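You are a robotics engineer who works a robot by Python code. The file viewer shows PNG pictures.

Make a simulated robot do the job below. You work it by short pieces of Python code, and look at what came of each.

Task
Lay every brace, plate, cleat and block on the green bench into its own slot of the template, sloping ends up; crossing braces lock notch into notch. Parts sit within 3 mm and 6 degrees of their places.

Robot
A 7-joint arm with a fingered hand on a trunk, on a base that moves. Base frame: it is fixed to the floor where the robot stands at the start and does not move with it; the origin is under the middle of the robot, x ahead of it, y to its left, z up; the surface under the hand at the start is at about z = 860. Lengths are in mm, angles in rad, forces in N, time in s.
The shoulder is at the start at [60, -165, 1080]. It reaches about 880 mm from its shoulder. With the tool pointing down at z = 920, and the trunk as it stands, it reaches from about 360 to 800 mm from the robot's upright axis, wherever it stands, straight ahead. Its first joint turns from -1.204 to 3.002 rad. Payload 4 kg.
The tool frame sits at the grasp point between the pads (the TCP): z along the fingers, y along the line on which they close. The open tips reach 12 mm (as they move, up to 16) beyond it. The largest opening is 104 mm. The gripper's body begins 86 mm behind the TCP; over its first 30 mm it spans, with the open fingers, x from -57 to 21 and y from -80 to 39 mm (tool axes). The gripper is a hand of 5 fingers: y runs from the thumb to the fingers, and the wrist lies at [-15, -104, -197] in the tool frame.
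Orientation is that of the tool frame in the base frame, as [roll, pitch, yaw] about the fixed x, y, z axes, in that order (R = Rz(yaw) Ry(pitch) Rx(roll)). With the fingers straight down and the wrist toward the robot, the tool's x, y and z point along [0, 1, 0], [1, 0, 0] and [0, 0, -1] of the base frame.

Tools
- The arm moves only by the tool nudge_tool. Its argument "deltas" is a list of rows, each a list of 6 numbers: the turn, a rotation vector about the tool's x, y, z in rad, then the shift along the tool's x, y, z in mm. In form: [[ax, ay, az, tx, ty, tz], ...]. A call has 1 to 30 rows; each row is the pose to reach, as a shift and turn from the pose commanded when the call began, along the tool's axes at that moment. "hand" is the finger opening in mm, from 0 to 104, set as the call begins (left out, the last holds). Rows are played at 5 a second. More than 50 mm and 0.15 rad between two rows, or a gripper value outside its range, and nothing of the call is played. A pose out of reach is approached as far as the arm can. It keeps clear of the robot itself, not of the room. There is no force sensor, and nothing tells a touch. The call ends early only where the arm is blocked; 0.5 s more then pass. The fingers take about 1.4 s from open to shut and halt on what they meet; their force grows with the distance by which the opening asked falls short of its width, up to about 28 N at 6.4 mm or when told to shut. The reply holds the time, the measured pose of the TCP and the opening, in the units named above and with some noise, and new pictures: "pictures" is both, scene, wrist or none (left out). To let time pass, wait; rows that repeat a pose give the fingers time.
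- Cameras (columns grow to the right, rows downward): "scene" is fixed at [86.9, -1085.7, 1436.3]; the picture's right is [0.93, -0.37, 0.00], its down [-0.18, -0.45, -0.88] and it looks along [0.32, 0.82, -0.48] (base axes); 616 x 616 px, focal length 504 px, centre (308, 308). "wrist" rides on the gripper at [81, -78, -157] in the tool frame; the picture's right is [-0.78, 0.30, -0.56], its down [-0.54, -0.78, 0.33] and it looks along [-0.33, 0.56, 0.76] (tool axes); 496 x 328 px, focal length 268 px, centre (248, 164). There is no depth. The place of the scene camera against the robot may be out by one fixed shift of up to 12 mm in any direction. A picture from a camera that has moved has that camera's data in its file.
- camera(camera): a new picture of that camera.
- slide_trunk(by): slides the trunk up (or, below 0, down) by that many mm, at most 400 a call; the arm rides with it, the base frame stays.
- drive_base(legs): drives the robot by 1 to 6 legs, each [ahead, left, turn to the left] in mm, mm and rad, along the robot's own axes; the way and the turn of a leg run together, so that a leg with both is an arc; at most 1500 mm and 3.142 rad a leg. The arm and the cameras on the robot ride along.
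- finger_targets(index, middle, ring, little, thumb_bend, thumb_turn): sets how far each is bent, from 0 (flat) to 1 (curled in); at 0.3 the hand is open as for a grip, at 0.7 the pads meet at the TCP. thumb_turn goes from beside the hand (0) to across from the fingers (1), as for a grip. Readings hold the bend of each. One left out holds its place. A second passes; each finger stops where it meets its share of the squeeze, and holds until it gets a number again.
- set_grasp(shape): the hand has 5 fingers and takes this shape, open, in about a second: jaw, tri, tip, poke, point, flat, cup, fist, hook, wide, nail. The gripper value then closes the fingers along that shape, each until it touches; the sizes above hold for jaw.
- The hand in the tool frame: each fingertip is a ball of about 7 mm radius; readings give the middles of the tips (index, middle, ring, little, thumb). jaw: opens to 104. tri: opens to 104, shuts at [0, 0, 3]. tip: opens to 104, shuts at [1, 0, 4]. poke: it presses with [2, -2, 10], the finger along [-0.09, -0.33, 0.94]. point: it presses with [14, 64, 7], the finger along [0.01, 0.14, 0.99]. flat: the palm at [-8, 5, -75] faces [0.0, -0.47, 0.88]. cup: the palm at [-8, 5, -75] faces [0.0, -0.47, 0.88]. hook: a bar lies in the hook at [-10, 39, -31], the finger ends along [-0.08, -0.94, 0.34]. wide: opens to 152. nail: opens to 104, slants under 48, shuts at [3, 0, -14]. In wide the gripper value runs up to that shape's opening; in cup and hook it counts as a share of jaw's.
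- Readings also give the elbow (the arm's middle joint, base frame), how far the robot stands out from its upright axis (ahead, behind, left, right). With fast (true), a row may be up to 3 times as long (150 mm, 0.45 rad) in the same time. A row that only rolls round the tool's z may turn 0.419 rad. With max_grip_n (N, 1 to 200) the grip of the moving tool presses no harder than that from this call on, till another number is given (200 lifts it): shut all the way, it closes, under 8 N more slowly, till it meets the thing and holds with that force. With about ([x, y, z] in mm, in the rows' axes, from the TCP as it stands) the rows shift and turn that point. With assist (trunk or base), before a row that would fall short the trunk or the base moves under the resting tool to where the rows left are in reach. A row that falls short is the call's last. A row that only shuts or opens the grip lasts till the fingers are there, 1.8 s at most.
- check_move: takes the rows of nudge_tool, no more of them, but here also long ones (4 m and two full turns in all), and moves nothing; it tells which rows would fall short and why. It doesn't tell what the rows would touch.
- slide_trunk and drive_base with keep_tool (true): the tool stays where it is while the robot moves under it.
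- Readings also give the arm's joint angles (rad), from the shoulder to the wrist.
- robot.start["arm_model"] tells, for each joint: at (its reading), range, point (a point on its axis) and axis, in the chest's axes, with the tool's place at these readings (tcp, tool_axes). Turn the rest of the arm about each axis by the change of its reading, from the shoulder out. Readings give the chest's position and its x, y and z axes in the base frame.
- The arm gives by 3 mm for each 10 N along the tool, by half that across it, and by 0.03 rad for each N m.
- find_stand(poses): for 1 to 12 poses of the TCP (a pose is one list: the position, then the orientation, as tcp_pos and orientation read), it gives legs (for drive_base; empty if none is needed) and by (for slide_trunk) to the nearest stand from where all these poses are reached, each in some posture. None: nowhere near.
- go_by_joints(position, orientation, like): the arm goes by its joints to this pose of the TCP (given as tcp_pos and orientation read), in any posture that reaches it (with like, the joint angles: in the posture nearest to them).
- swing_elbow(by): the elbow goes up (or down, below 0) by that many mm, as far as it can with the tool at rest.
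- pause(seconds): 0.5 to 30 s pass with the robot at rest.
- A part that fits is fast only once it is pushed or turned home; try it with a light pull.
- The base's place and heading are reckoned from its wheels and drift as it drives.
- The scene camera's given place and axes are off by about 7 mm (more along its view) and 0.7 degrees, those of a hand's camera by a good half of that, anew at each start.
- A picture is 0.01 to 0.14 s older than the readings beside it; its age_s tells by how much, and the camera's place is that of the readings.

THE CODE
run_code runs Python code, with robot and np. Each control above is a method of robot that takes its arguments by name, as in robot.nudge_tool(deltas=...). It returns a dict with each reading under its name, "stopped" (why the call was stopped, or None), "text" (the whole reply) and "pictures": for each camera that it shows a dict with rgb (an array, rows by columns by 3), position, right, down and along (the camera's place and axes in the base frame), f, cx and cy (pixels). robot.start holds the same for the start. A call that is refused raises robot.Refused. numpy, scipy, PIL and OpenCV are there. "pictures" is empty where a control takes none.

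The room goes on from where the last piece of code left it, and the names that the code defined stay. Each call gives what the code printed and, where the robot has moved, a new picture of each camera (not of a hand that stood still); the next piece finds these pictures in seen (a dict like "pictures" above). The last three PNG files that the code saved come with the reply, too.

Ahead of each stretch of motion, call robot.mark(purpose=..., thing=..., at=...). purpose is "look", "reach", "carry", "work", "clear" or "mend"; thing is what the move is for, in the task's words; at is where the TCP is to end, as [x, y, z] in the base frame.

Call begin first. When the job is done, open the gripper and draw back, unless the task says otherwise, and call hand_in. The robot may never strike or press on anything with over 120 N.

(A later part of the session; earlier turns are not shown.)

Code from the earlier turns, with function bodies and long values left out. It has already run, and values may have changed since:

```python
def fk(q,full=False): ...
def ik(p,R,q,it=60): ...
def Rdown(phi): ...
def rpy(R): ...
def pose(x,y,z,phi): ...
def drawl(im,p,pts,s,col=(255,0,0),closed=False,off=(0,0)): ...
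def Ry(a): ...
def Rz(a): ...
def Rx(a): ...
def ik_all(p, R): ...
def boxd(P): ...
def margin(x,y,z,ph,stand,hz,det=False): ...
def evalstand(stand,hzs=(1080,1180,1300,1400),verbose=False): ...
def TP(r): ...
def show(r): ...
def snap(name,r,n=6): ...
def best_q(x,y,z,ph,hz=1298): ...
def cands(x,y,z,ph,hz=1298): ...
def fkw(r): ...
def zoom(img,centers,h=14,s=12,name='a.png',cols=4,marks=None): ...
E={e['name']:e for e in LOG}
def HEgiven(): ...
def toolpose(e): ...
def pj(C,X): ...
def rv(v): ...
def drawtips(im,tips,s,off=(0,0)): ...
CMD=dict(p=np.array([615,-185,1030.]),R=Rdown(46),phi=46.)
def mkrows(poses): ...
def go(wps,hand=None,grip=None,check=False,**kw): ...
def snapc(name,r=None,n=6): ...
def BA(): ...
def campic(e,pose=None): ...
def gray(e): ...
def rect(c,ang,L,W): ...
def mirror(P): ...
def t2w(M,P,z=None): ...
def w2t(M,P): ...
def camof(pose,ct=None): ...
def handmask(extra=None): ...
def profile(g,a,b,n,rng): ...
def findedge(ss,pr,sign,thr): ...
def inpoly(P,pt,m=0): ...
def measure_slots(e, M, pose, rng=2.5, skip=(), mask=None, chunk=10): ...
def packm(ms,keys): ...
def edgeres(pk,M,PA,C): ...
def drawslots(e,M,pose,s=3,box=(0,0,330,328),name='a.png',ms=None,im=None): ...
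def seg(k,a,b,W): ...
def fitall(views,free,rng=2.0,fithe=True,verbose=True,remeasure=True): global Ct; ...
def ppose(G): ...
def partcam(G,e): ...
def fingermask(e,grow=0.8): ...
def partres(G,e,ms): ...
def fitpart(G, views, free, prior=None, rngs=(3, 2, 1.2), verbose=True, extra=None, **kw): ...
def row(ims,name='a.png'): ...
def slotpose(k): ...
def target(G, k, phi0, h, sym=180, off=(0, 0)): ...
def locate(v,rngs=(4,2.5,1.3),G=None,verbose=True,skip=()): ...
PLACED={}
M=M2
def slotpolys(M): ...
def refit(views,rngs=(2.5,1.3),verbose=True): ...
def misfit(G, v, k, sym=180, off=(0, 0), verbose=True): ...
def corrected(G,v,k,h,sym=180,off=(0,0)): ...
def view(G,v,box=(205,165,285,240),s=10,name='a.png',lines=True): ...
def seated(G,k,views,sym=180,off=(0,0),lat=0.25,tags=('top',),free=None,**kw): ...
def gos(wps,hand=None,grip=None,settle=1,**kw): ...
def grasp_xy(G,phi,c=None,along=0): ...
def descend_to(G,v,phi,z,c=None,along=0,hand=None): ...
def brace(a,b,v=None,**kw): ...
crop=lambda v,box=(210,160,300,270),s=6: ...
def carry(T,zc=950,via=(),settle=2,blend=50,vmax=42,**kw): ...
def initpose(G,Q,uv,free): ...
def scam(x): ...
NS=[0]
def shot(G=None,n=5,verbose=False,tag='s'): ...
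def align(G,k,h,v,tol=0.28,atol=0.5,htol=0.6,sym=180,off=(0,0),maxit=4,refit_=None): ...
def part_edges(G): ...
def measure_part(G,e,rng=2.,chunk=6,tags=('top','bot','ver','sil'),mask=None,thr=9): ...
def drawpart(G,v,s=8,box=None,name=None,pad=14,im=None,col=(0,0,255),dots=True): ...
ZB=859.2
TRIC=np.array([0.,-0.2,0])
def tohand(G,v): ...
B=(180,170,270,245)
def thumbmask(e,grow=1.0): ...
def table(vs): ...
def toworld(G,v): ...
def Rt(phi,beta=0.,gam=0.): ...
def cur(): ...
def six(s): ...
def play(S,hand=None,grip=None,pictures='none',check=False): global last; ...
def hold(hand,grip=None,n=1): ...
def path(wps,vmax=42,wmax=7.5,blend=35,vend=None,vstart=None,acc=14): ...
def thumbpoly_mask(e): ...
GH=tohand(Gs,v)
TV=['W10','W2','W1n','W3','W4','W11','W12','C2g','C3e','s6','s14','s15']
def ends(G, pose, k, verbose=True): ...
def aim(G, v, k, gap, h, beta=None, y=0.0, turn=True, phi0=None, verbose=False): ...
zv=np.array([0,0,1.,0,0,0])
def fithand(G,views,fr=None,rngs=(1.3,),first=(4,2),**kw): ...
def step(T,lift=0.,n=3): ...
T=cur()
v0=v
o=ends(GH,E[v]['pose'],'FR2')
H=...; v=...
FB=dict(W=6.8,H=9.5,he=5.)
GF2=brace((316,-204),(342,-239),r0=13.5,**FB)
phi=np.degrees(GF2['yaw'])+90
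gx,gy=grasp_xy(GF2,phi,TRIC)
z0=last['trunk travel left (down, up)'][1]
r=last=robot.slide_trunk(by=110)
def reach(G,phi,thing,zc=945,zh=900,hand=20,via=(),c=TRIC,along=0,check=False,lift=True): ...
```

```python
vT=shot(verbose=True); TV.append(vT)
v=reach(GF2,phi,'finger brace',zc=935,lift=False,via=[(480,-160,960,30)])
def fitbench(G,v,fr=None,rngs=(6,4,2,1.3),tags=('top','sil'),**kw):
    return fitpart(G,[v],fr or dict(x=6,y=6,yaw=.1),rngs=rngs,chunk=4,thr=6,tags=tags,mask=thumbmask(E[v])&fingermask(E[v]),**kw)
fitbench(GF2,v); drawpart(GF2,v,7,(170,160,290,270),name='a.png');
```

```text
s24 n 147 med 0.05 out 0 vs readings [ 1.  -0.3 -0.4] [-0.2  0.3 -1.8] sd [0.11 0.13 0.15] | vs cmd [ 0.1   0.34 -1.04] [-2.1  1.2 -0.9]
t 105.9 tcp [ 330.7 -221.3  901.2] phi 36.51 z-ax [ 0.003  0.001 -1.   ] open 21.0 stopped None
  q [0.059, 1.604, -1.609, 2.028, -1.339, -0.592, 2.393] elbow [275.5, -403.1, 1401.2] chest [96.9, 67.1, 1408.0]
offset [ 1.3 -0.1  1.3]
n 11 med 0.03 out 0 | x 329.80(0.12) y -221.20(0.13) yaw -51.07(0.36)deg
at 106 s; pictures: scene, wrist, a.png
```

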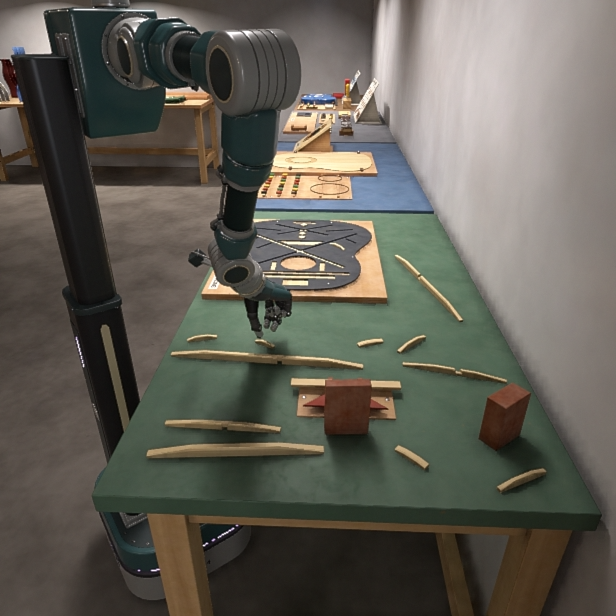

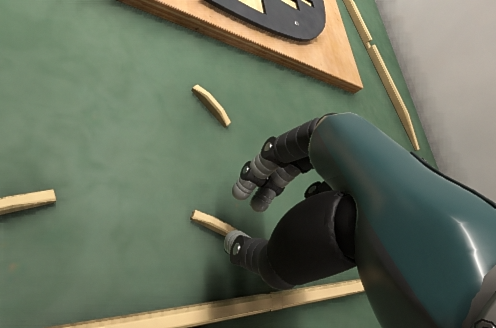

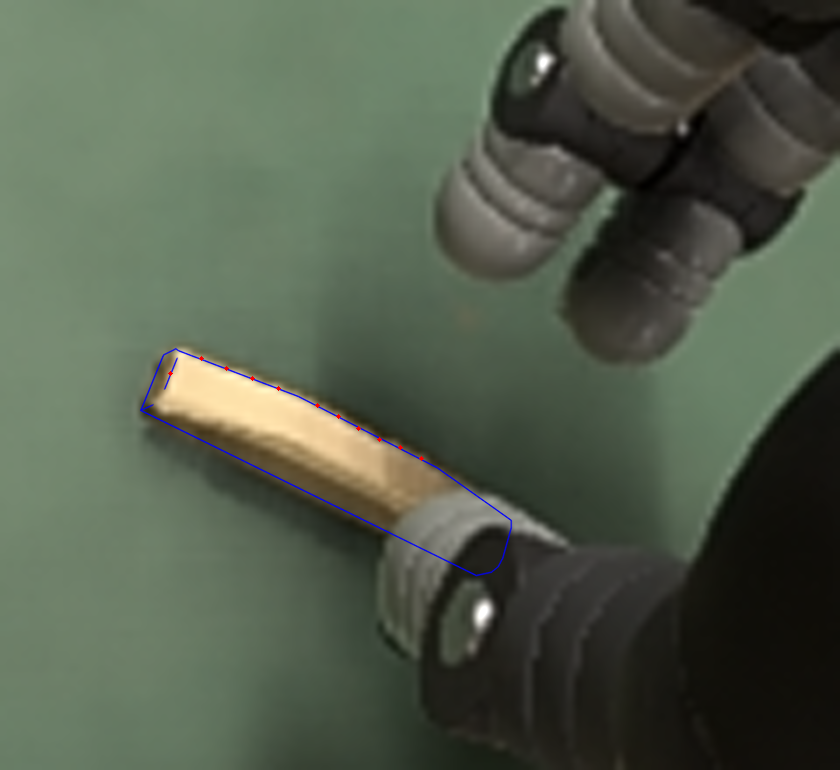

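```python
GF1=brace((196,89),(227,124),v,r0=13.5,**FB)
fitpart(GF1,[v],dict(x=5,y=5,yaw=.1,L=3,H=1,he=.3,r0=2),rngs=(3,2,1.3),chunk=3,thr=6)
phi=np.degrees(GF2['yaw'])+90
def grab_part(G,v,phi,z,c=TRIC,along=0,grip=6,n=4):
    dz=E[v]['pose'][0][2]-E[v]['cmd'][0][2]
    r=descend_to(G,v,phi,z-0.5*dz,c=c,along=along)
    NS[0]+=1; v1='g'+str(NS[0]); e=snapc(v1); e['pose']=toolpose(e)
    r=hold(0,grip,n=n)
    NS[0]+=1; v2='g'+str(NS[0]); e=snapc(v2); e['pose']=toolpose(e); print('z',E[v1]['pose'][0][2],E[v2]['pose'][0][2],'cmd',CMD['p'][2]); return v1,v2
v1,v2=grab_part(GF2,v,phi,871.3,c=np.array([0.7,-0.4,0]))
G=tohand(GF2,v1); G.update(z=12.6,pit=0,rol=0); fithand(G,[v1],dict(x=3,y=3,yaw=.05,L=2,H=1,he=.3,r0=2,W=.2))
GH=dict(G); fithand(GH,[v2],dict(x=3,y=3,yaw=.05,rol=.03))
B=(185,170,285,255); row([drawpart(G,v1,7,B),drawpart(GH,v2,7,B),drawpart(GF1,v,8)])
```

```text
n 33 med 0.05 out 0 | x 379.51(0.13) y -121.58(0.13) yaw -70.12(0.31)deg L 46.24(0.27) H 10.92(0.17) he 5.40(0.23) r0 13.20(0.60)
t 106.8 tcp [ 331.1 -221.3  872.3] phi 39.14 z-ax [ 0.002  0.003 -1.   ] open 21.2 stopped None
  q [0.056, 1.524, -1.602, 1.925, -1.412, -0.565, 2.435] elbow [276.2, -399.1, 1374.1] chest [96.5, 67.5, 1408.2]
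t 108.1 open 0.0 tips [[8.8, 7.1, 4.3], [-8.2, 5.3, 4.3], [0.1, -13.6, 4.2]]
z 872.0224454914689 872.9101985744701 cmd 870.6473437497266
n 22 med 0.09 out 1 | x 0.64(0.18) y -0.27(0.15) yaw 180.04(0.25)deg L 46.38(0.24) H 9.78(0.38) he 5.09(0.28) r0 14.62(0.99) W 6.91(0.17)
n 11 med 0.08 out 0 | x 0.63(0.14) y -3.40(0.24) yaw 172.70(0.49)deg rol 0.65(1.64)deg
at 108 s; pictures: scene, wrist, a.png
```

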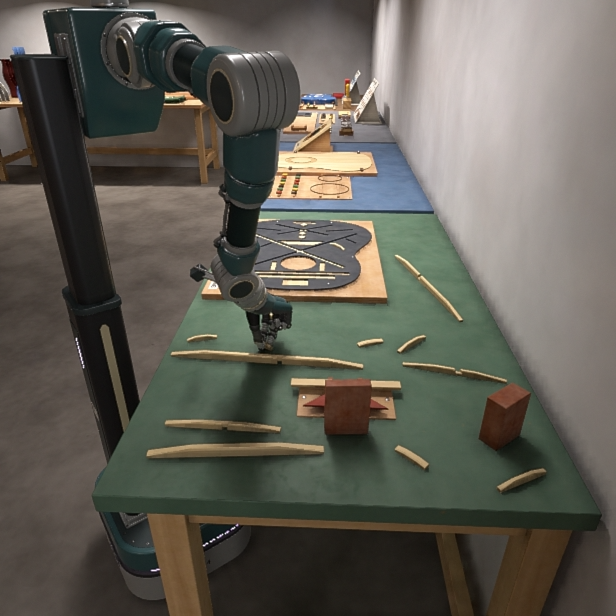

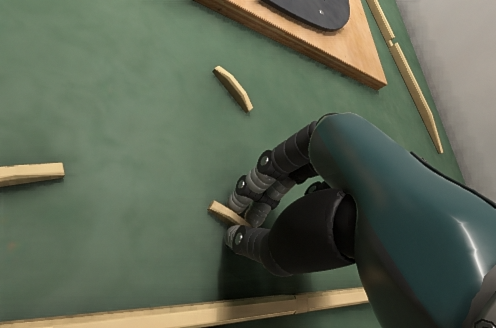

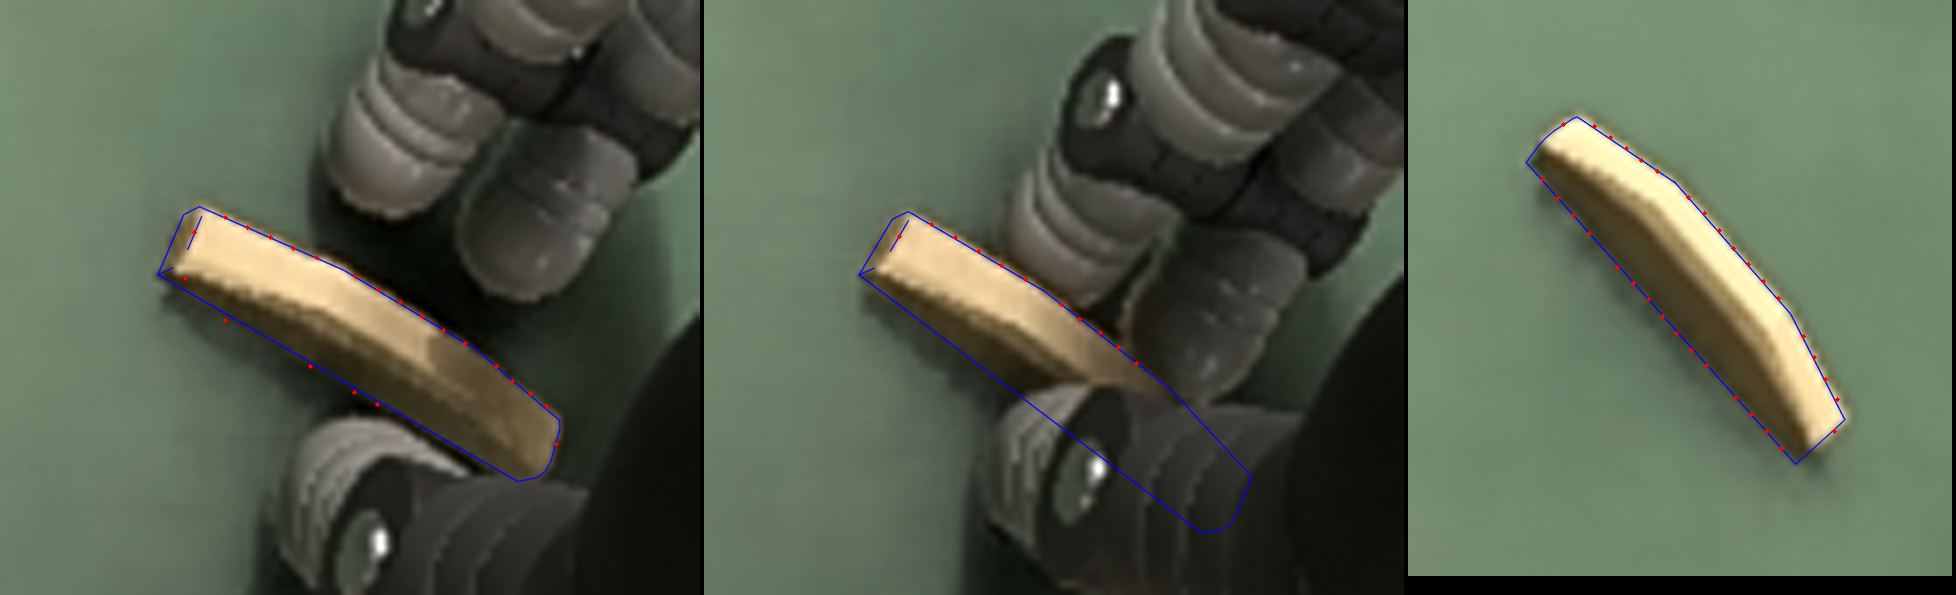

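```python
FB=dict(W=6.8,H=10.7,he=5.3)
T=cur()+1.9*zv; r=play([T,T,T]); print(r['opening'],[r['fingertips'][i] for i in(0,1,4)])
def bshot(n=5):
    NS[0]+=1; v='g'+str(NS[0]); e=snapc(v,n=n); e['pose']=toolpose(e); return v
v3=bshot(); print(E[v3]['pose'][0])
GH.update(FB); GH.update(L=46.2,r0=13.5,y=-1.5,yaw=np.radians(177)); fithand(GH,[v3],dict(x=3,y=3,yaw=.1,rol=.05),first=(5,3,2))
row([crop(v3,B,7),drawpart(GH,v3,7,B)])
```

```text
0.0 [[8.4, 6.6, 4.0], [-8.8, 5.4, 3.0], [0.0, -12.4, 4.1]]
[ 330.04629559 -223.05932307  873.35075671]
n 10 med 0.06 out 0 | x 0.52(0.15) y -2.53(0.42) yaw 172.32(0.70)deg rol 1.99(2.54)deg
at 109 s; pictures: scene, wrist, a.png
```

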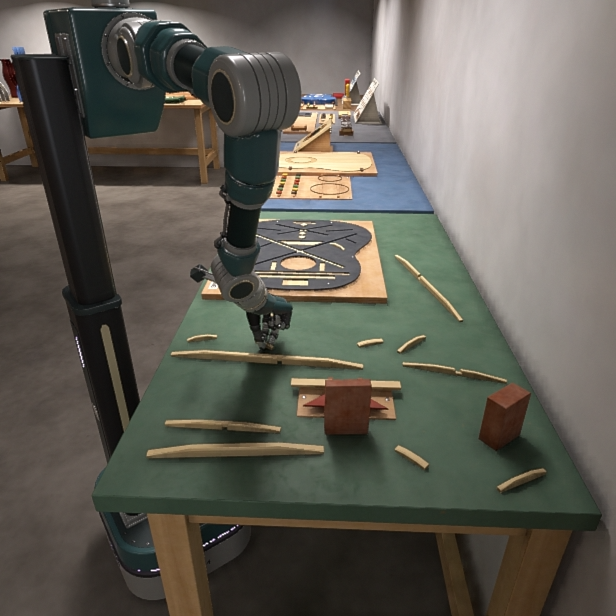

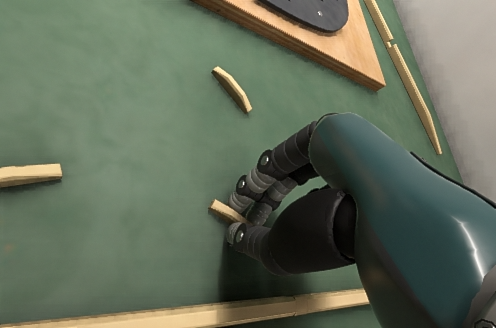

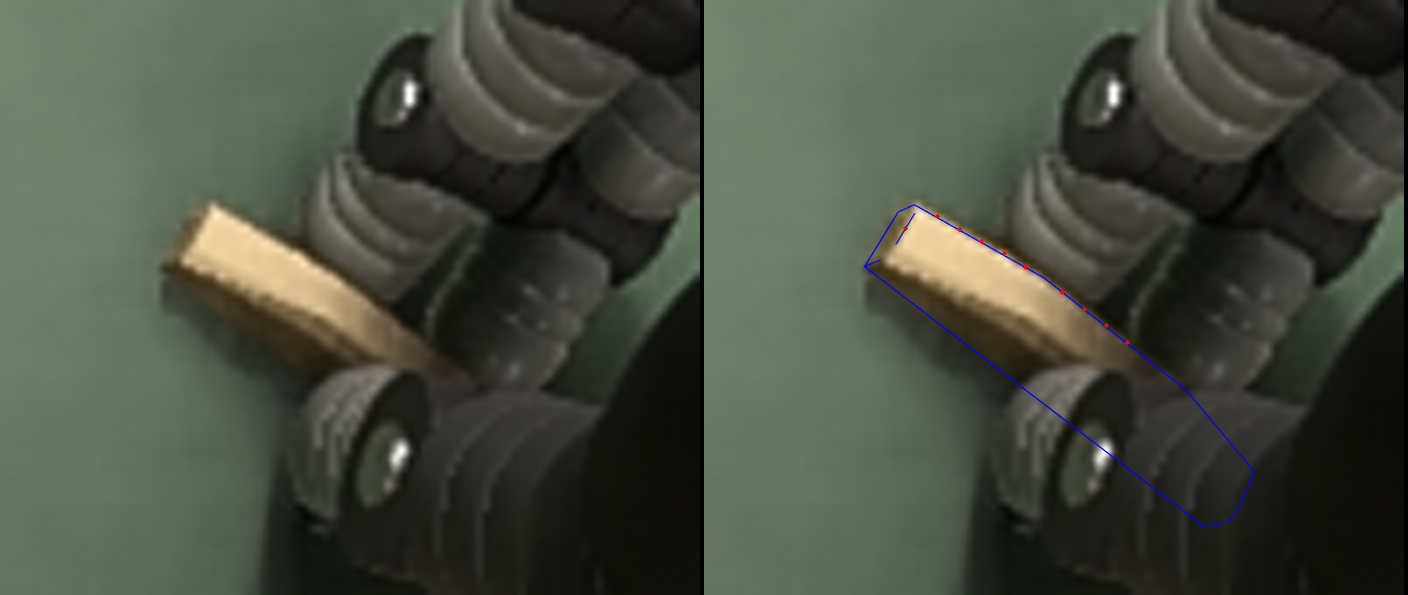

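```python
robot.mark(purpose='mend',thing='finger brace',at=list(map(float,CMD['p'])))
r=hold(17); v4=bshot(3); print(E[v4]['pose'][0])
r=hold(0,6,n=4); v5=bshot(); print(E[v5]['pose'][0])
GH.update(y=-0.5,yaw=np.pi,rol=0,z=E[v5]['pose'][0][2]-ZB); fithand(GH,[v5],dict(x=3,y=3,yaw=.1,rol=.02),first=(5,3,2))
row([crop(v4,B,6),crop(v5,B,6),drawpart(GH,v5,6,B)])
```

```text
t 110.6 open 18.9 tips [[9.4, 16.5, 4.1], [-8.3, 15.5, 4.4], [-0.5, -20.1, 3.2]]
[ 329.99766743 -222.76888095  872.92508414]
t 112.1 open 0.1 tips [[10.4, 4.8, 4.5], [-7.9, 4.6, 4.0], [0.4, -13.0, 2.6]]
[ 329.99731078 -222.66565779  873.12453301]
n 14 med 0.05 out 0 | x 0.30(0.13) y -2.65(0.22) yaw 178.46(0.57)deg rol 0.12(1.11)deg
at 112 s; pictures: scene, wrist, a.png
```

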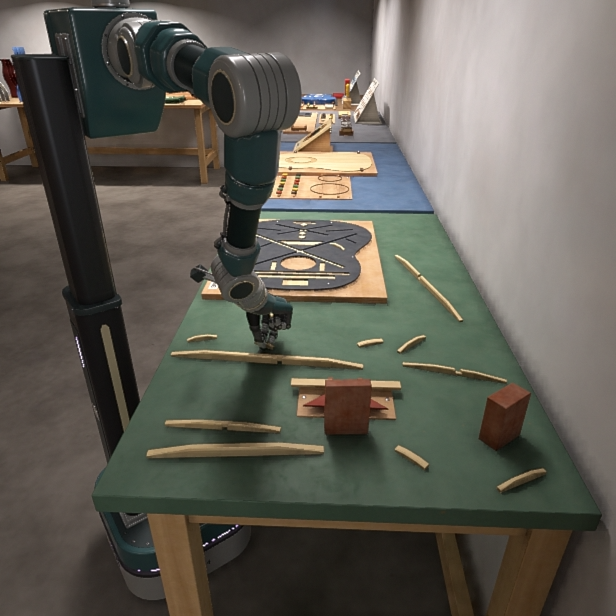

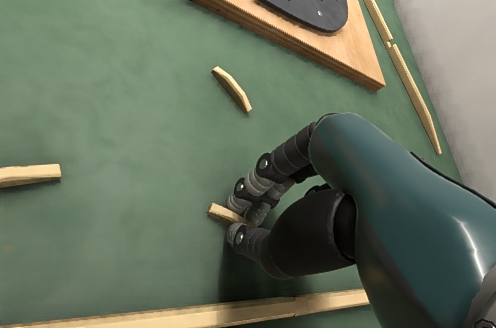

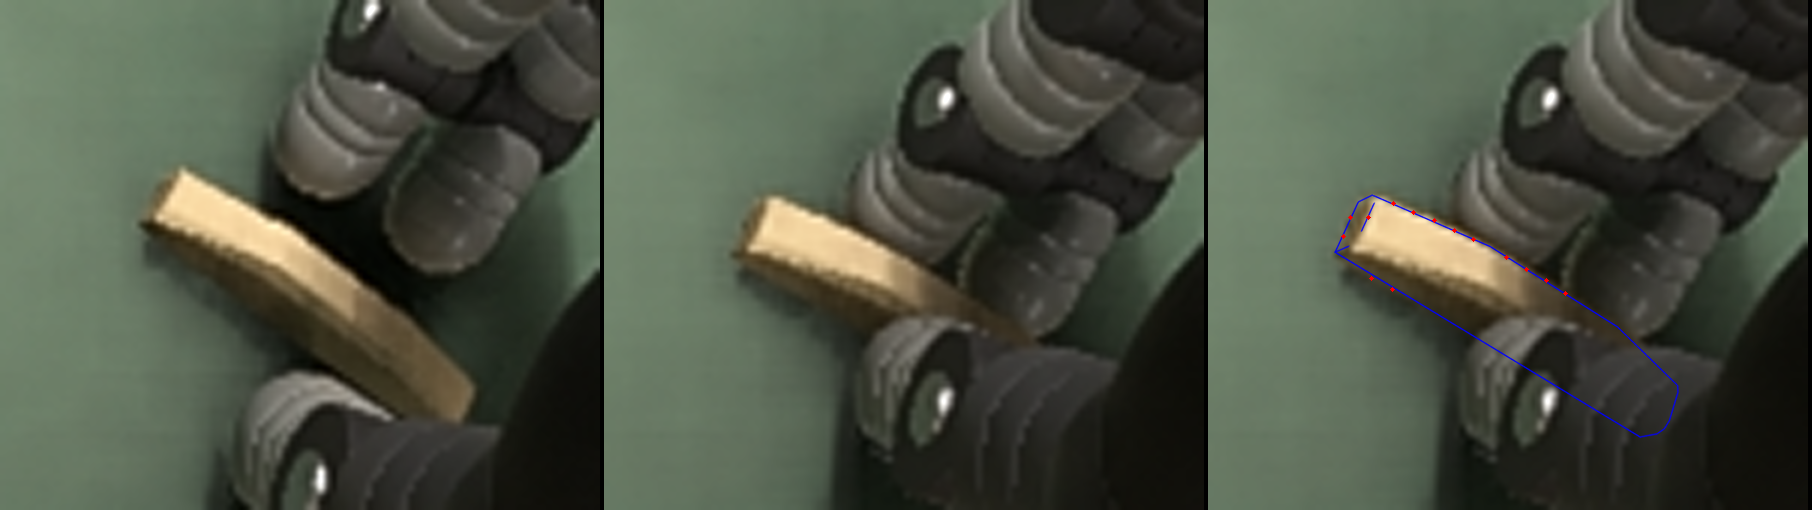

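```python
print([E[k]['r']['fingertips'][4] for k in (v,v1,v2,v3,v4,v5)],[E[k]['r']['bend'] for k in (v,v1,v2,v4,v5,'F4c')])
T=target(GH,'FR1',17,0); robot.mark(purpose='carry',thing='finger brace',at=list(map(float,T[:3])))
T0=cur(); r=play([T0+2.5*zv,T0+6*zv,T0+7*zv]); print(r['opening'],[r['fingertips'][i] for i in(0,1,4)])
v6=bshot(); print(E[v6]['pose'][0])
fithand(GH,[v6],dict(x=3,y=3,yaw=.1,rol=.05),first=(5,3,2))
row([crop(v5,B,6),crop(v6,B,6),drawpart(GH,v6,6,B)])
```

```text
[[-0.6, -17.6, 3.0], [-0.6, -17.6, 3.0], [0.1, -13.6, 4.2], [0.0, -12.4, 4.1], [-0.5, -20.1, 3.2], [0.4, -13.0, 2.6]] [[0.62, 0.62, 0.95, 0.96, 0.62, 1.0], [0.62, 0.62, 0.95, 0.96, 0.62, 1.0], [0.7, 0.7, 0.95, 0.96, 0.7, 1.0], [0.63, 0.63, 0.96, 0.97, 0.61, 1.0], [0.7, 0.7, 0.99, 0.99, 0.67, 1.0], [0.69, 0.69, 0.97, 0.98, 0.68, 1.0]]
0.1 [[10.4, 4.8, 4.5], [-7.9, 4.6, 4.0], [0.4, -13.0, 2.6]]
[ 329.40448308 -222.6731225   879.60328751]
n 15 med 0.12 out 0 | x 0.34(0.14) y -3.02(0.26) yaw 178.11(0.64)deg rol -1.43(1.52)deg
at 113 s; pictures: scene, wrist, a.png
```

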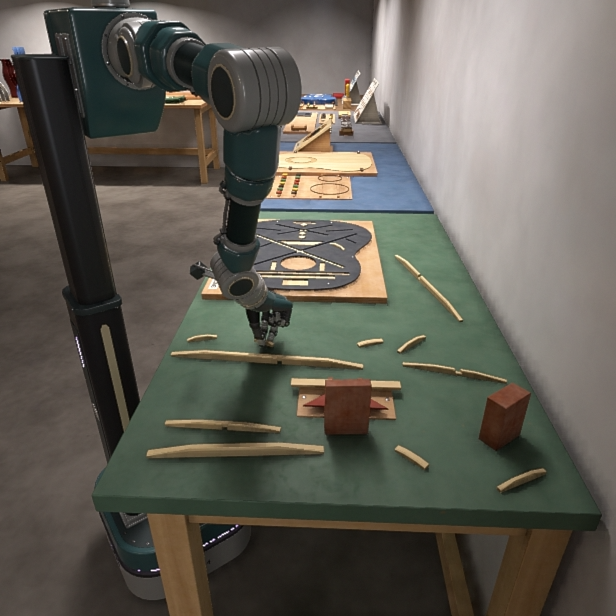

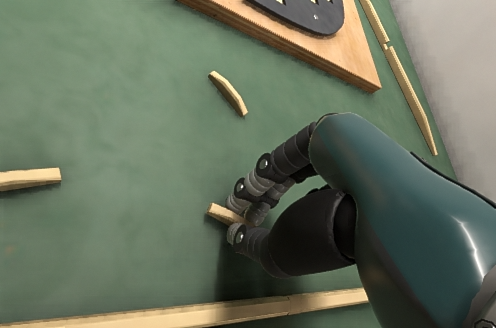

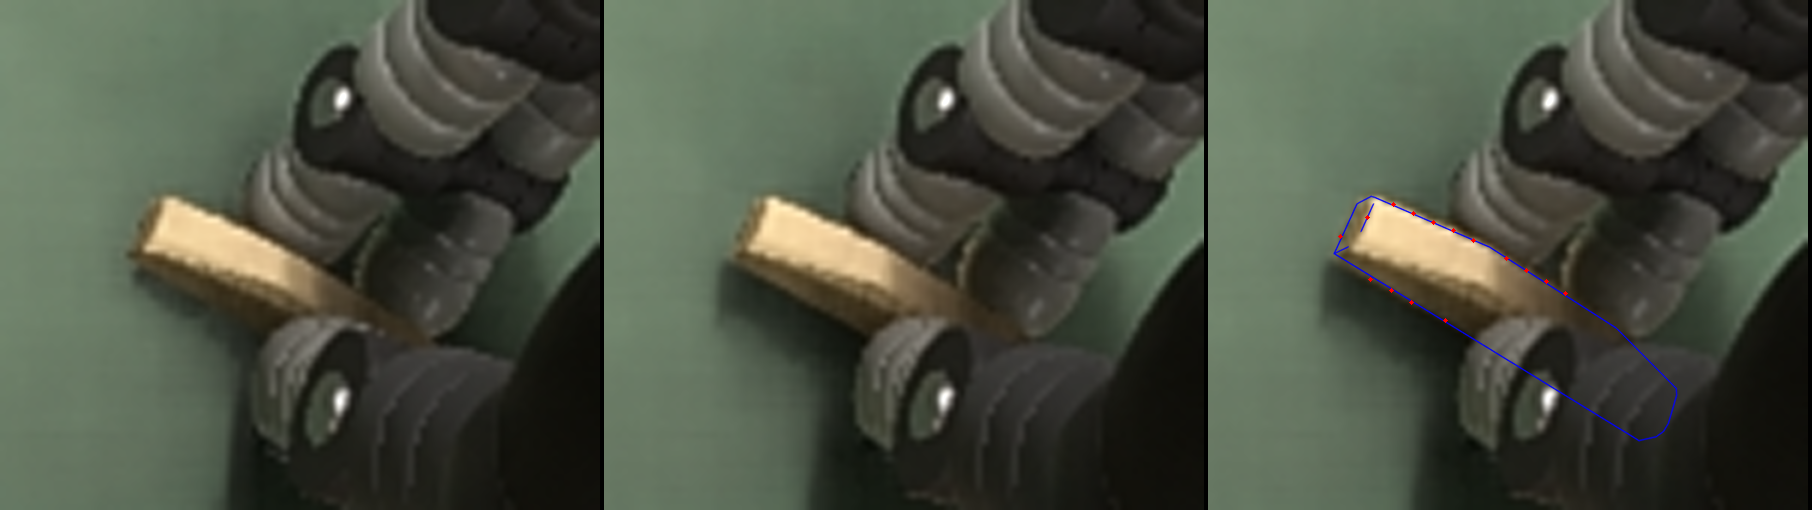

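```python
refit(TV,(1.5,),verbose=False)
for k in ('FR1','FR2','FR3','X1'): print(k,[round(float(M[k+s]),2) for s in 'uvLW'],round(np.degrees(M[k+'a']),2))
def carry(T,zc=945,via=(),settle=2,blend=45,vmax=44,check=False,**kw):
    T=six(T); up=cur(); up[2]=zc; dn=T.copy(); dn[2]=zc; wp=[up]+list(via)+[dn,T]
    if check: return go(wp,check=True,blend=blend,vmax=48,acc=20)
    return gos(wp,settle=settle,blend=blend,vstart=6,acc=10,vmax=vmax,**kw)
T=aim(GH,None,'FR1',1.3,5.,10.,phi0=17); print(T)
carry(T,935,[(480,-160,940,30)],check=True)
```

```text
FR1 [149.35, 84.62, 46.65, 7.61] -48.87
FR2 [107.07, 37.18, 62.74, 7.6] -49.01
FR3 [115.09, 175.07, 88.08, 8.68] 11.81
X1 [22.93, 19.74, 390.49, 9.16] 41.01
[734.79138865 201.99089375 907.65916195  19.01485643  10.           0.        ]
every row is in reach
fingertips at the last pose, as now bent (base frame): [[737.0, 212.0, 902.0], [743.0, 196.0, 905.0], [734.0, 187.0, 976.0], [736.0, 178.0, 983.0], [724.0, 198.0, 905.0]]
at 113 s; pictures: scene, wrist
```

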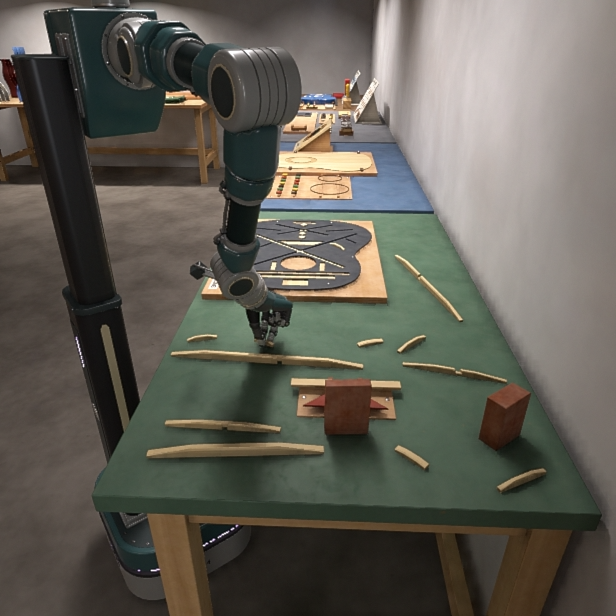

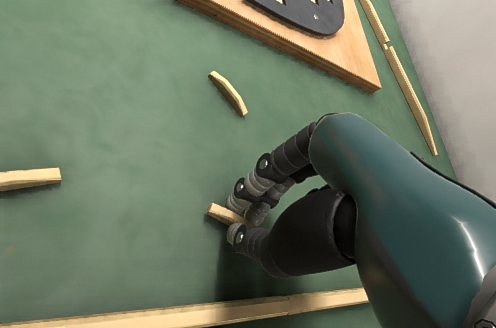

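```python
r=carry(T,935,[(480,-160,940,30)]); v=shot(GH,verbose=True)
HT=dict(x=2,y=2,yaw=.04,rol=.03)
fithand(GH,[v],HT); o=ends(GH,E[v]['pose'],'FR1'); B=(190,180,270,245); view(GH,v,B,9)
```

```text
t 117.9 tcp [735.1 202.5 910. ] phi 19.03 z-ax [ 0.056 -0.165 -0.985] open 0.1 stopped None
  q [0.878, 0.246, -1.302, 1.068, 0.297, -0.995, 0.937] elbow [461.5, -72.2, 1200.6] chest [99.1, 70.9, 1408.3]
s32 n 187 med 0.06 out 7 vs readings [-0.3  0.5 -0.6] [-0.1 -0.4  0.3] sd [0.05 0.03 0.08] | vs cmd [0.44 0.83 1.54] [-1.1 -0.   0.3]
n 18 med 0.14 out 2 | x 0.09(0.10) y -2.40(0.23) yaw 178.38(0.55)deg rol -0.23(1.42)deg
FR1 lead gap 0.89 y 1.18 h 6.57 | tail gap 0.28 y 1.41 h 14.63 | turn 0.29 roll -0.1
at 118 s; pictures: scene, wrist, a.png
```

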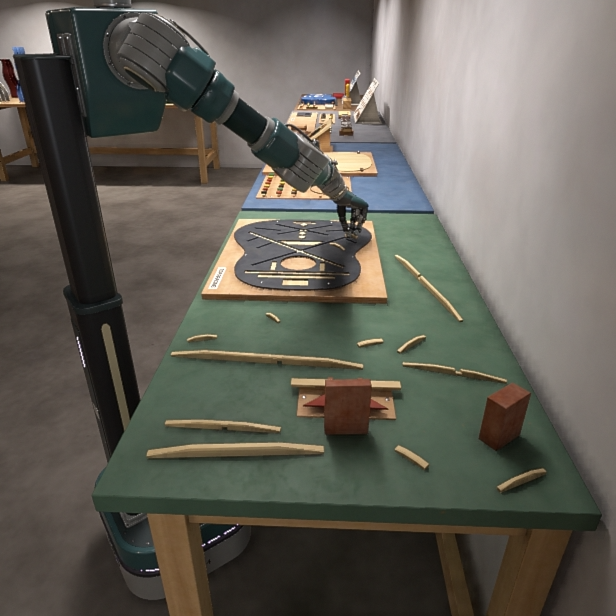

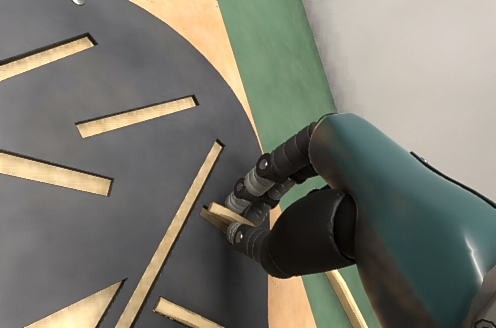

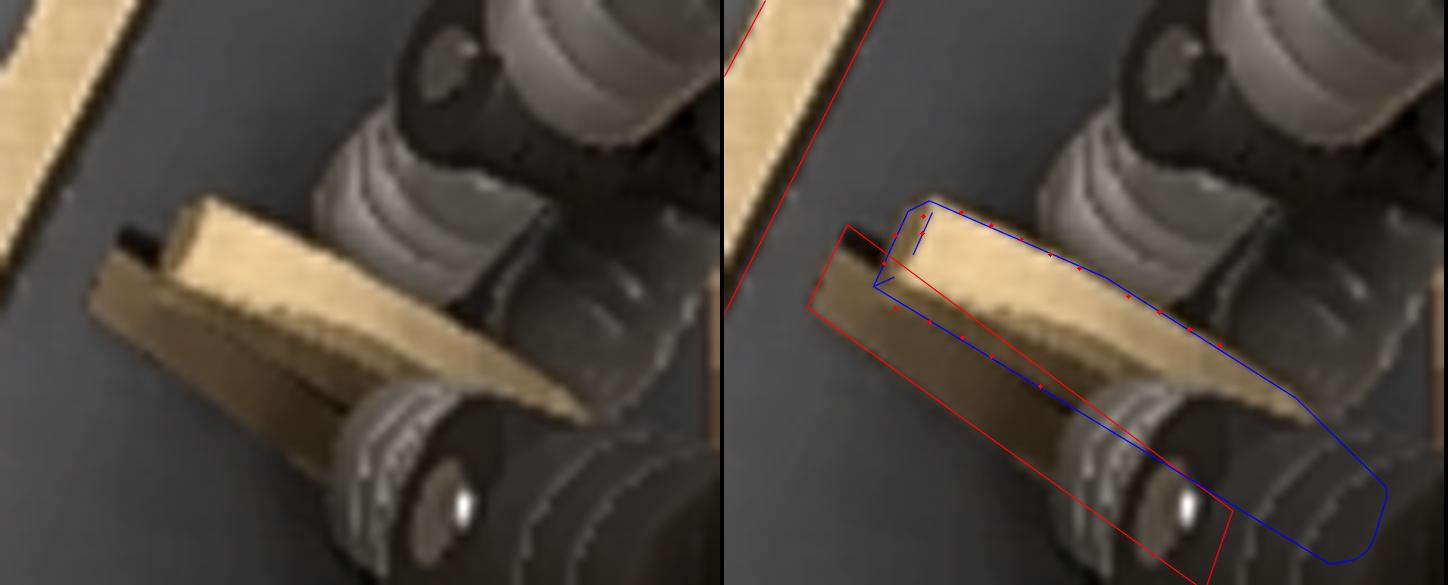

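```python
def track(G,v,k,fr=None,tags=('top','sil')):
    # small in-hand changes, from the bright top edges only, against the same edges at the reference
    fithand(G,[v],fr or dict(x=.6,y=.6,yaw=.02),first=None,rngs=(2,1.3),tags=tags,verbose=False); return ends(G,E[v]['pose'],k)
def lineup(G,v,k,gap=1.3,h=1.0,tol=0.38,maxit=3,y=0.):
    for it in range(maxit):
        o=ends(G,E[v]['pose'],k,False)
        T=aim(G,v,k,gap,h,y=y,turn=abs(o['y2']-o['y'])>0.45); d=abs(T[2]-cur()[2])
        if d>2.5: gos([T],settle=2,vend=3,acc=5,vstart=4)
        else: play([T,T,T])
        v=shot(G); o=track(G,v,k)
        if abs(o['y']-y)<tol and o['gap']>0.5 and o['h']<h+1.5 and abs(o['y2']-o['y'])<0.9: return v,True
    return v,False
def dip(G,v,k,h=-1.8,gap=0.9,y=0.):
    T=aim(G,v,k,gap,h,y=y,turn=False); T0=cur(); d=T0[2]-T[2]; A=T.copy(); A[2]=T0[2]-0.45*d; Bq=T.copy(); Bq[2]=T0[2]-0.8*d
    play([A,Bq,T,T]); v1=shot(G); table([v,v1]); o=track(G,v1,k); print('open',last['opening']); return v1,o
v,ok=lineup(GH,v,'FR1')
if ok: v,o=dip(GH,v,'FR1')
view(GH,v,B,9)
```

```text
t 118.8 tcp [734.4 201.3 902.1] phi 19.07 z-ax [ 0.054 -0.165 -0.985] open 0.1 stopped None
  q [0.871, 0.243, -1.302, 1.054, 0.29, -0.983, 0.941] elbow [460.9, -69.6, 1197.3] chest [99.1, 70.9, 1408.3]
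FR1 lead gap 1.85 y -0.25 h 0.28 | tail gap -0.69 y 0.11 h 8.35 | turn 0.46 roll -0.1
  s33 t 118.8 off[ 0.39  0.20  0.83 -1.04  0.16  0.21] [0.871, 0.243, -1.302, 1.054, 0.29, -0.983, 0.941]
  s34 t 119.7 off[ 1.02  0.20  0.23 -0.52  0.02  0.53] dcmd[-0.04  0.98 -2.08  0.00] dact[ 0.60  0.99 -2.69  0.32] [0.869, 0.236, -1.302, 1.04, 0.286, -0.974, 0.941]
FR1 lead gap 1.06 y 0.61 h -2.40 | tail gap 0.10 y 1.03 h 5.65 | turn 0.53 roll -0.1
open 0.1
at 120 s; pictures: scene, wrist, a.png
```

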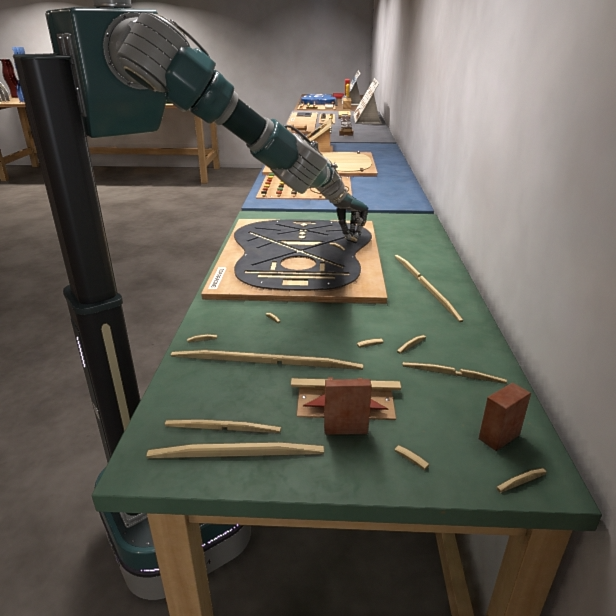

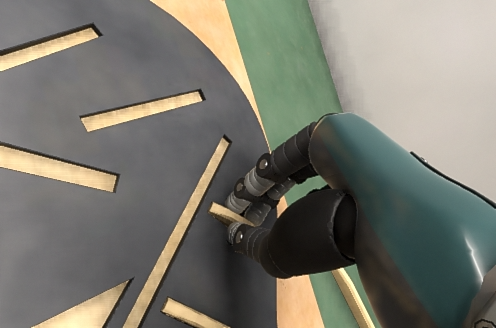

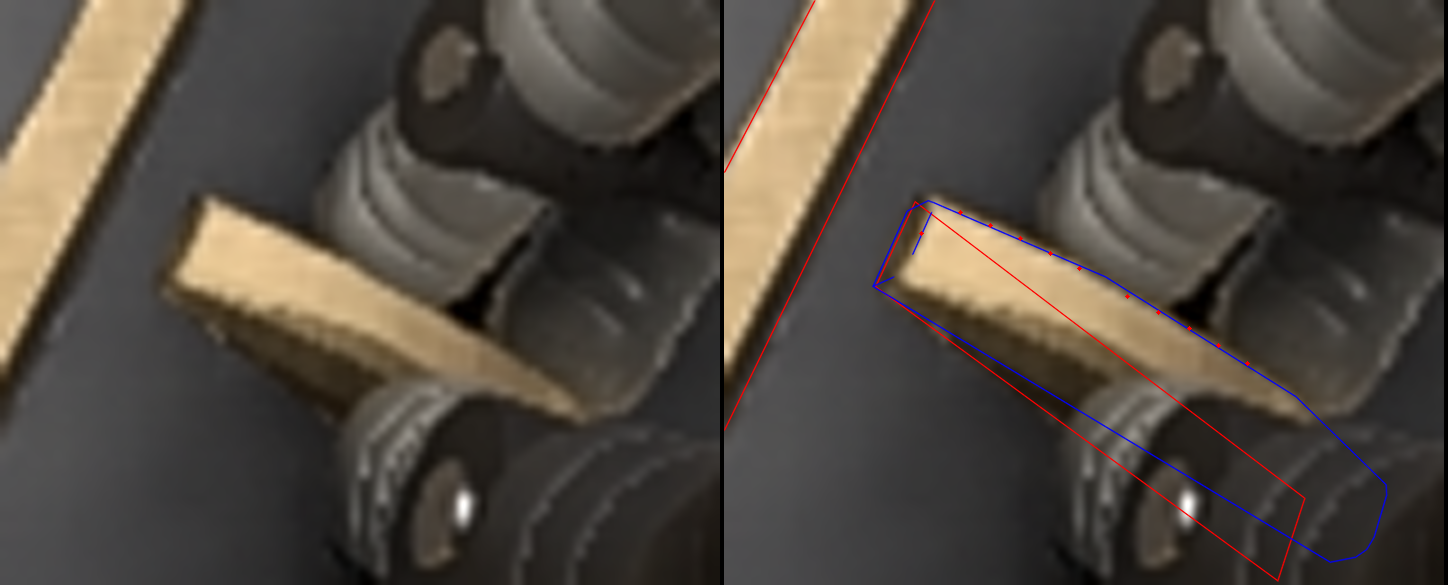

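```python
T=cur(); T[:3]+=o['a']*0.5-o['b']*0.35
r=play([T,T,T]); v0=v; v=shot(GH); table([v0,v]); o=track(GH,v,'FR1')
def release(G,k,thing,op=15,box=(180,175,285,255),s=8):
    global v
    robot.mark(purpose='clear',thing=thing,at=list(map(float,CMD['p'])))
    r=hold(op); v=shot(G)
    H=seated(G,k,[v],tags=('top','sil'),chunk=4,mask=thumbmask(E[v])); view(H,v,box,s); return H
if o['gap']<0.9 and abs(o['y2'])<0.9: H=release(GH,'FR1','finger brace')
else: view(GH,v,B,9)
```

```text
s34 t 119.7 off[ 1.02  0.20  0.23 -0.52  0.02  0.53] [0.869, 0.236, -1.302, 1.04, 0.286, -0.974, 0.941]
  s35 t 120.4 off[ 1.05 -0.15  0.49 -0.73 -0.31 -0.12] dcmd[-0.48  0.37  0.00  0.00] dact[-0.45  0.03  0.26 -0.65] [0.869, 0.236, -1.302, 1.044, 0.284, -0.977, 0.942]
FR1 lead gap 0.88 y 0.45 h -2.14 | tail gap 0.28 y 0.43 h 5.91 | turn -0.02 roll -0.1
t 121.9 open 15.6 tips [[7.6, 14.3, 3.7], [-8.4, 15.6, 3.8], [-0.6, -14.8, 3.2]]
n 11 med 0.08 out 0 | x 732.48(0.24) y 199.87(0.21) z 880.42(0.57) yaw -73.52(0.52)deg pit 0.65(1.13)deg rol 0.41(1.56)deg
FR1 off along -0.11 across 0.12 height -4.46 turn -0.62 deg; pitch -0.65 roll 0.41 world [ 0.08  0.14 -4.46]
at 122 s; pictures: scene, wrist, a.png
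```

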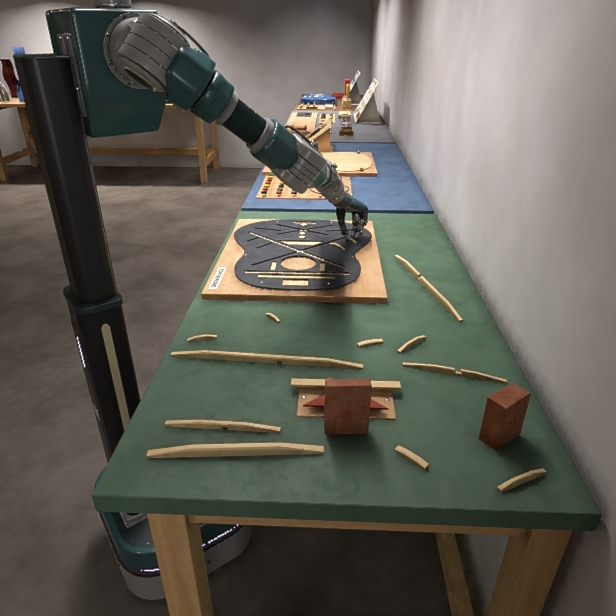

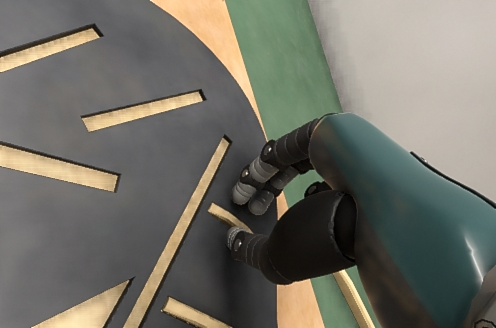

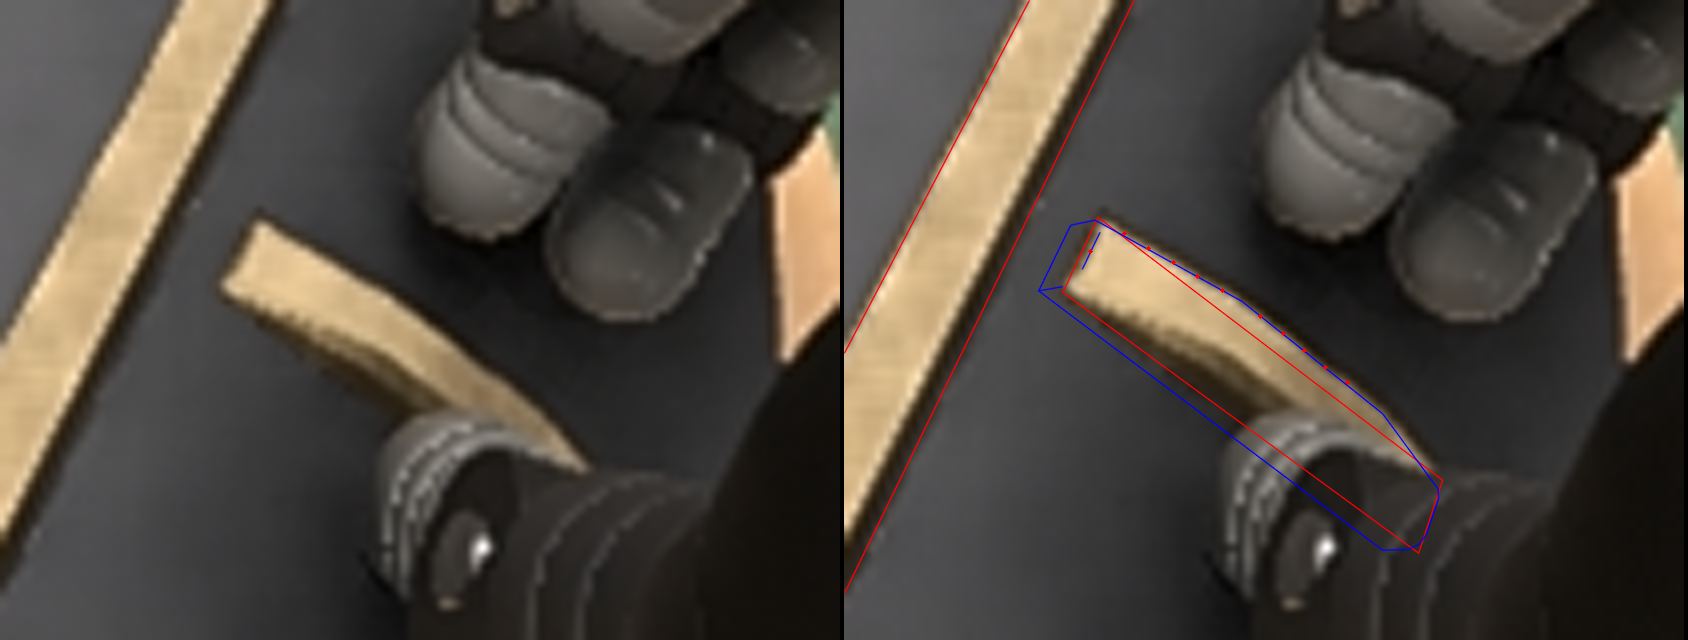

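```python
PLACED['FR1']=H; locate(v,verbose=False); TV.append(v); refit(TV,(1.5,),verbose=False)
for k in ('FR1','FR2','FR3','FL3','X1'): print(k,[round(float(M[k+s]),2) for s in 'uvLW'],round(np.degrees(M[k+'a']),2))
GF1.update(FB); GF1['L']=46.2; phi=np.degrees(GF1['yaw'])+90; print(phi)
reach(GF1,phi,'finger brace',zc=935,check=True,via=[(520,-90,935,20)])
```

```text
FR1 [149.34, 84.65, 46.67, 7.64] -48.87
FR2 [107.07, 37.2, 62.78, 7.62] -49.02
FR3 [115.12, 175.11, 88.21, 8.72] 11.81
FL3 [-116.08, 175.5, 90.88, 8.69] 168.14
X1 [22.95, 19.79, 390.51, 9.16] 41.02
19.88070506239248
every row is in reach
fingertips at the last pose, as now bent (base frame): [[391.0, -109.0, 896.0], [397.0, -124.0, 896.0], [383.0, -147.0, 957.0], [385.0, -159.0, 963.0], [366.0, -127.0, 897.0]]
at 122 s; pictures: scene, wrist
```

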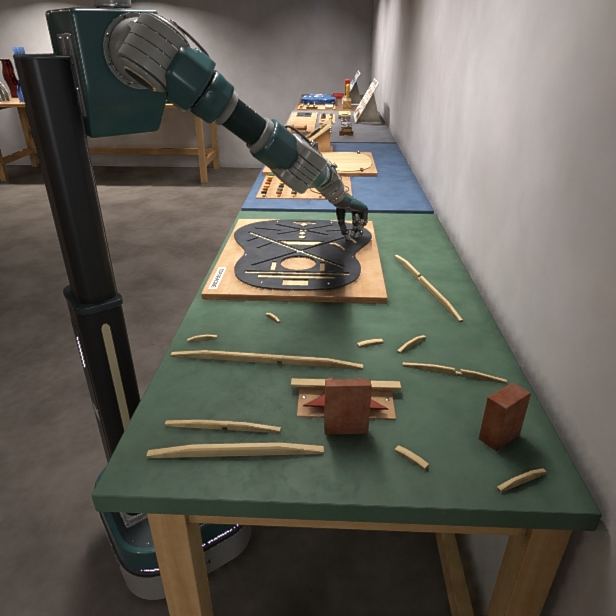

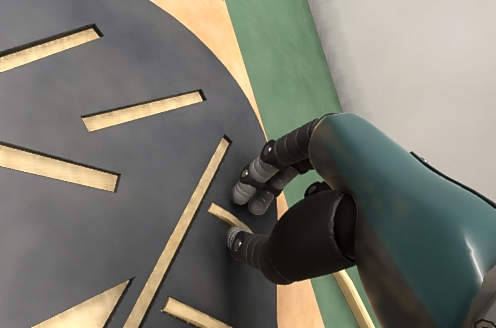

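```python
v=reach(GF1,phi,'finger brace',zc=935,via=[(520,-90,935,20)])
fitbench(GF1,v); drawpart(GF1,v,6,(170,160,290,270),name='a.png');
```

```text
t 126.2 tcp [ 380.6 -120.6  897.3] phi 20.01 z-ax [ 0.001  0.001 -1.   ] open 20.5 stopped None
  q [-0.052, 1.379, -1.279, 2.189, -0.579, -0.803, 1.827] elbow [274.9, -393.8, 1323.4] chest [97.4, 67.4, 1406.8]
offset [ 0.9  0.7 -2. ]
n 10 med 0.03 out 0 | x 378.96(0.09) y -121.83(0.15) yaw -71.09(0.40)deg
at 126 s; pictures: scene, wrist, a.png
```

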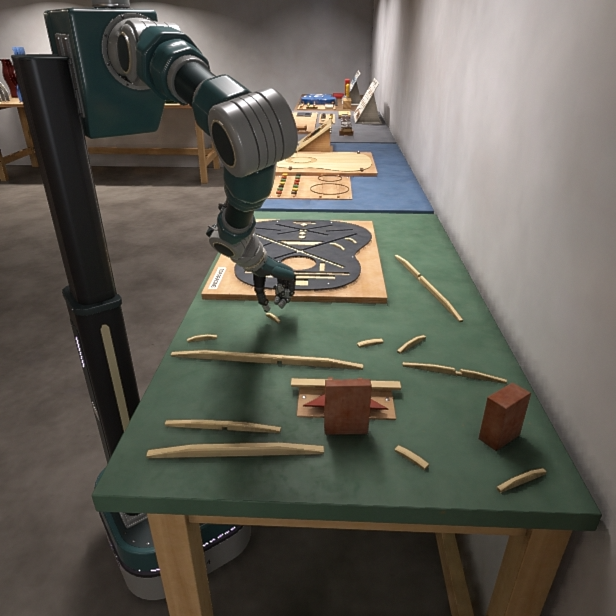

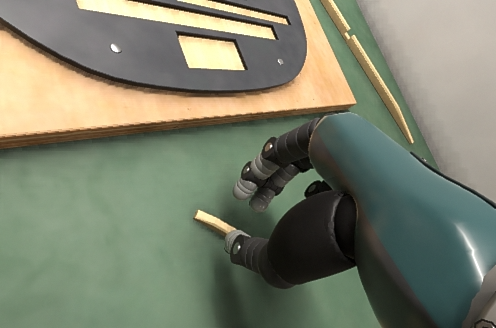

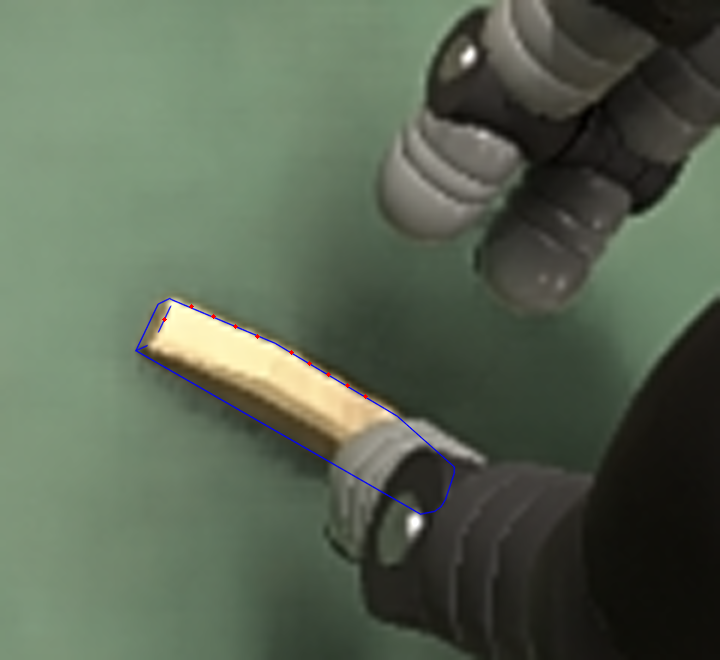

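```python
def grab_part(G,v,phi,z,c=TRIC,along=0,grip=6,n=4,tol=0.8):
    dz=E[v]['pose'][0][2]-E[v]['cmd'][0][2]
    r=descend_to(G,v,phi,z-0.7*dz,c=c,along=along); v1=bshot(); ez=E[v1]['pose'][0][2]-z; print('z error %.1f'%ez)
    if abs(ez)>tol: T=cur()-0.7*ez*zv; play([T,T]); v1=bshot(); print('z now',E[v1]['pose'][0][2])
    r=hold(0,grip,n=n); v2=bshot(); print('z',E[v1]['pose'][0][2],E[v2]['pose'][0][2],'cmd',CMD['p'][2]); return v1,v2
phi=np.degrees(GF1['yaw'])+90.4
v1,v2=grab_part(GF1,v,phi,872.7,c=np.array([0.7,-0.4,0]))
GH=tohand(GF1,v2); print(GH['z']); fithand(GH,[v2],dict(x=3,y=3,yaw=.05,rol=.02))
B=(185,170,285,255); row([crop(v1,B,6),crop(v2,B,6),drawpart(GH,v2,6,B)])
```

```text
t 127.3 tcp [ 380.3 -121.8  872.9] phi 19.49 z-ax [-0.001  0.001 -1.   ] open 20.5 stopped None
  q [-0.012, 1.319, -1.34, 2.105, -0.618, -0.796, 1.869] elbow [277.0, -388.6, 1307.0] chest [97.4, 67.5, 1407.2]
z error 0.1
t 129.2 open 4.8 tips [[8.7, 10.1, 4.5], [-8.8, 7.9, 4.0], [-0.1, -10.8, 2.6]]
z 872.7978118538019 872.7328074255674 cmd 874.1303414878839
13.533265770603133
n 16 med 0.12 out 1 | x -0.57(0.14) y 0.67(0.18) yaw 173.06(0.51)deg rol -0.38(1.01)deg
at 129 s; pictures: scene, wrist, a.png
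```

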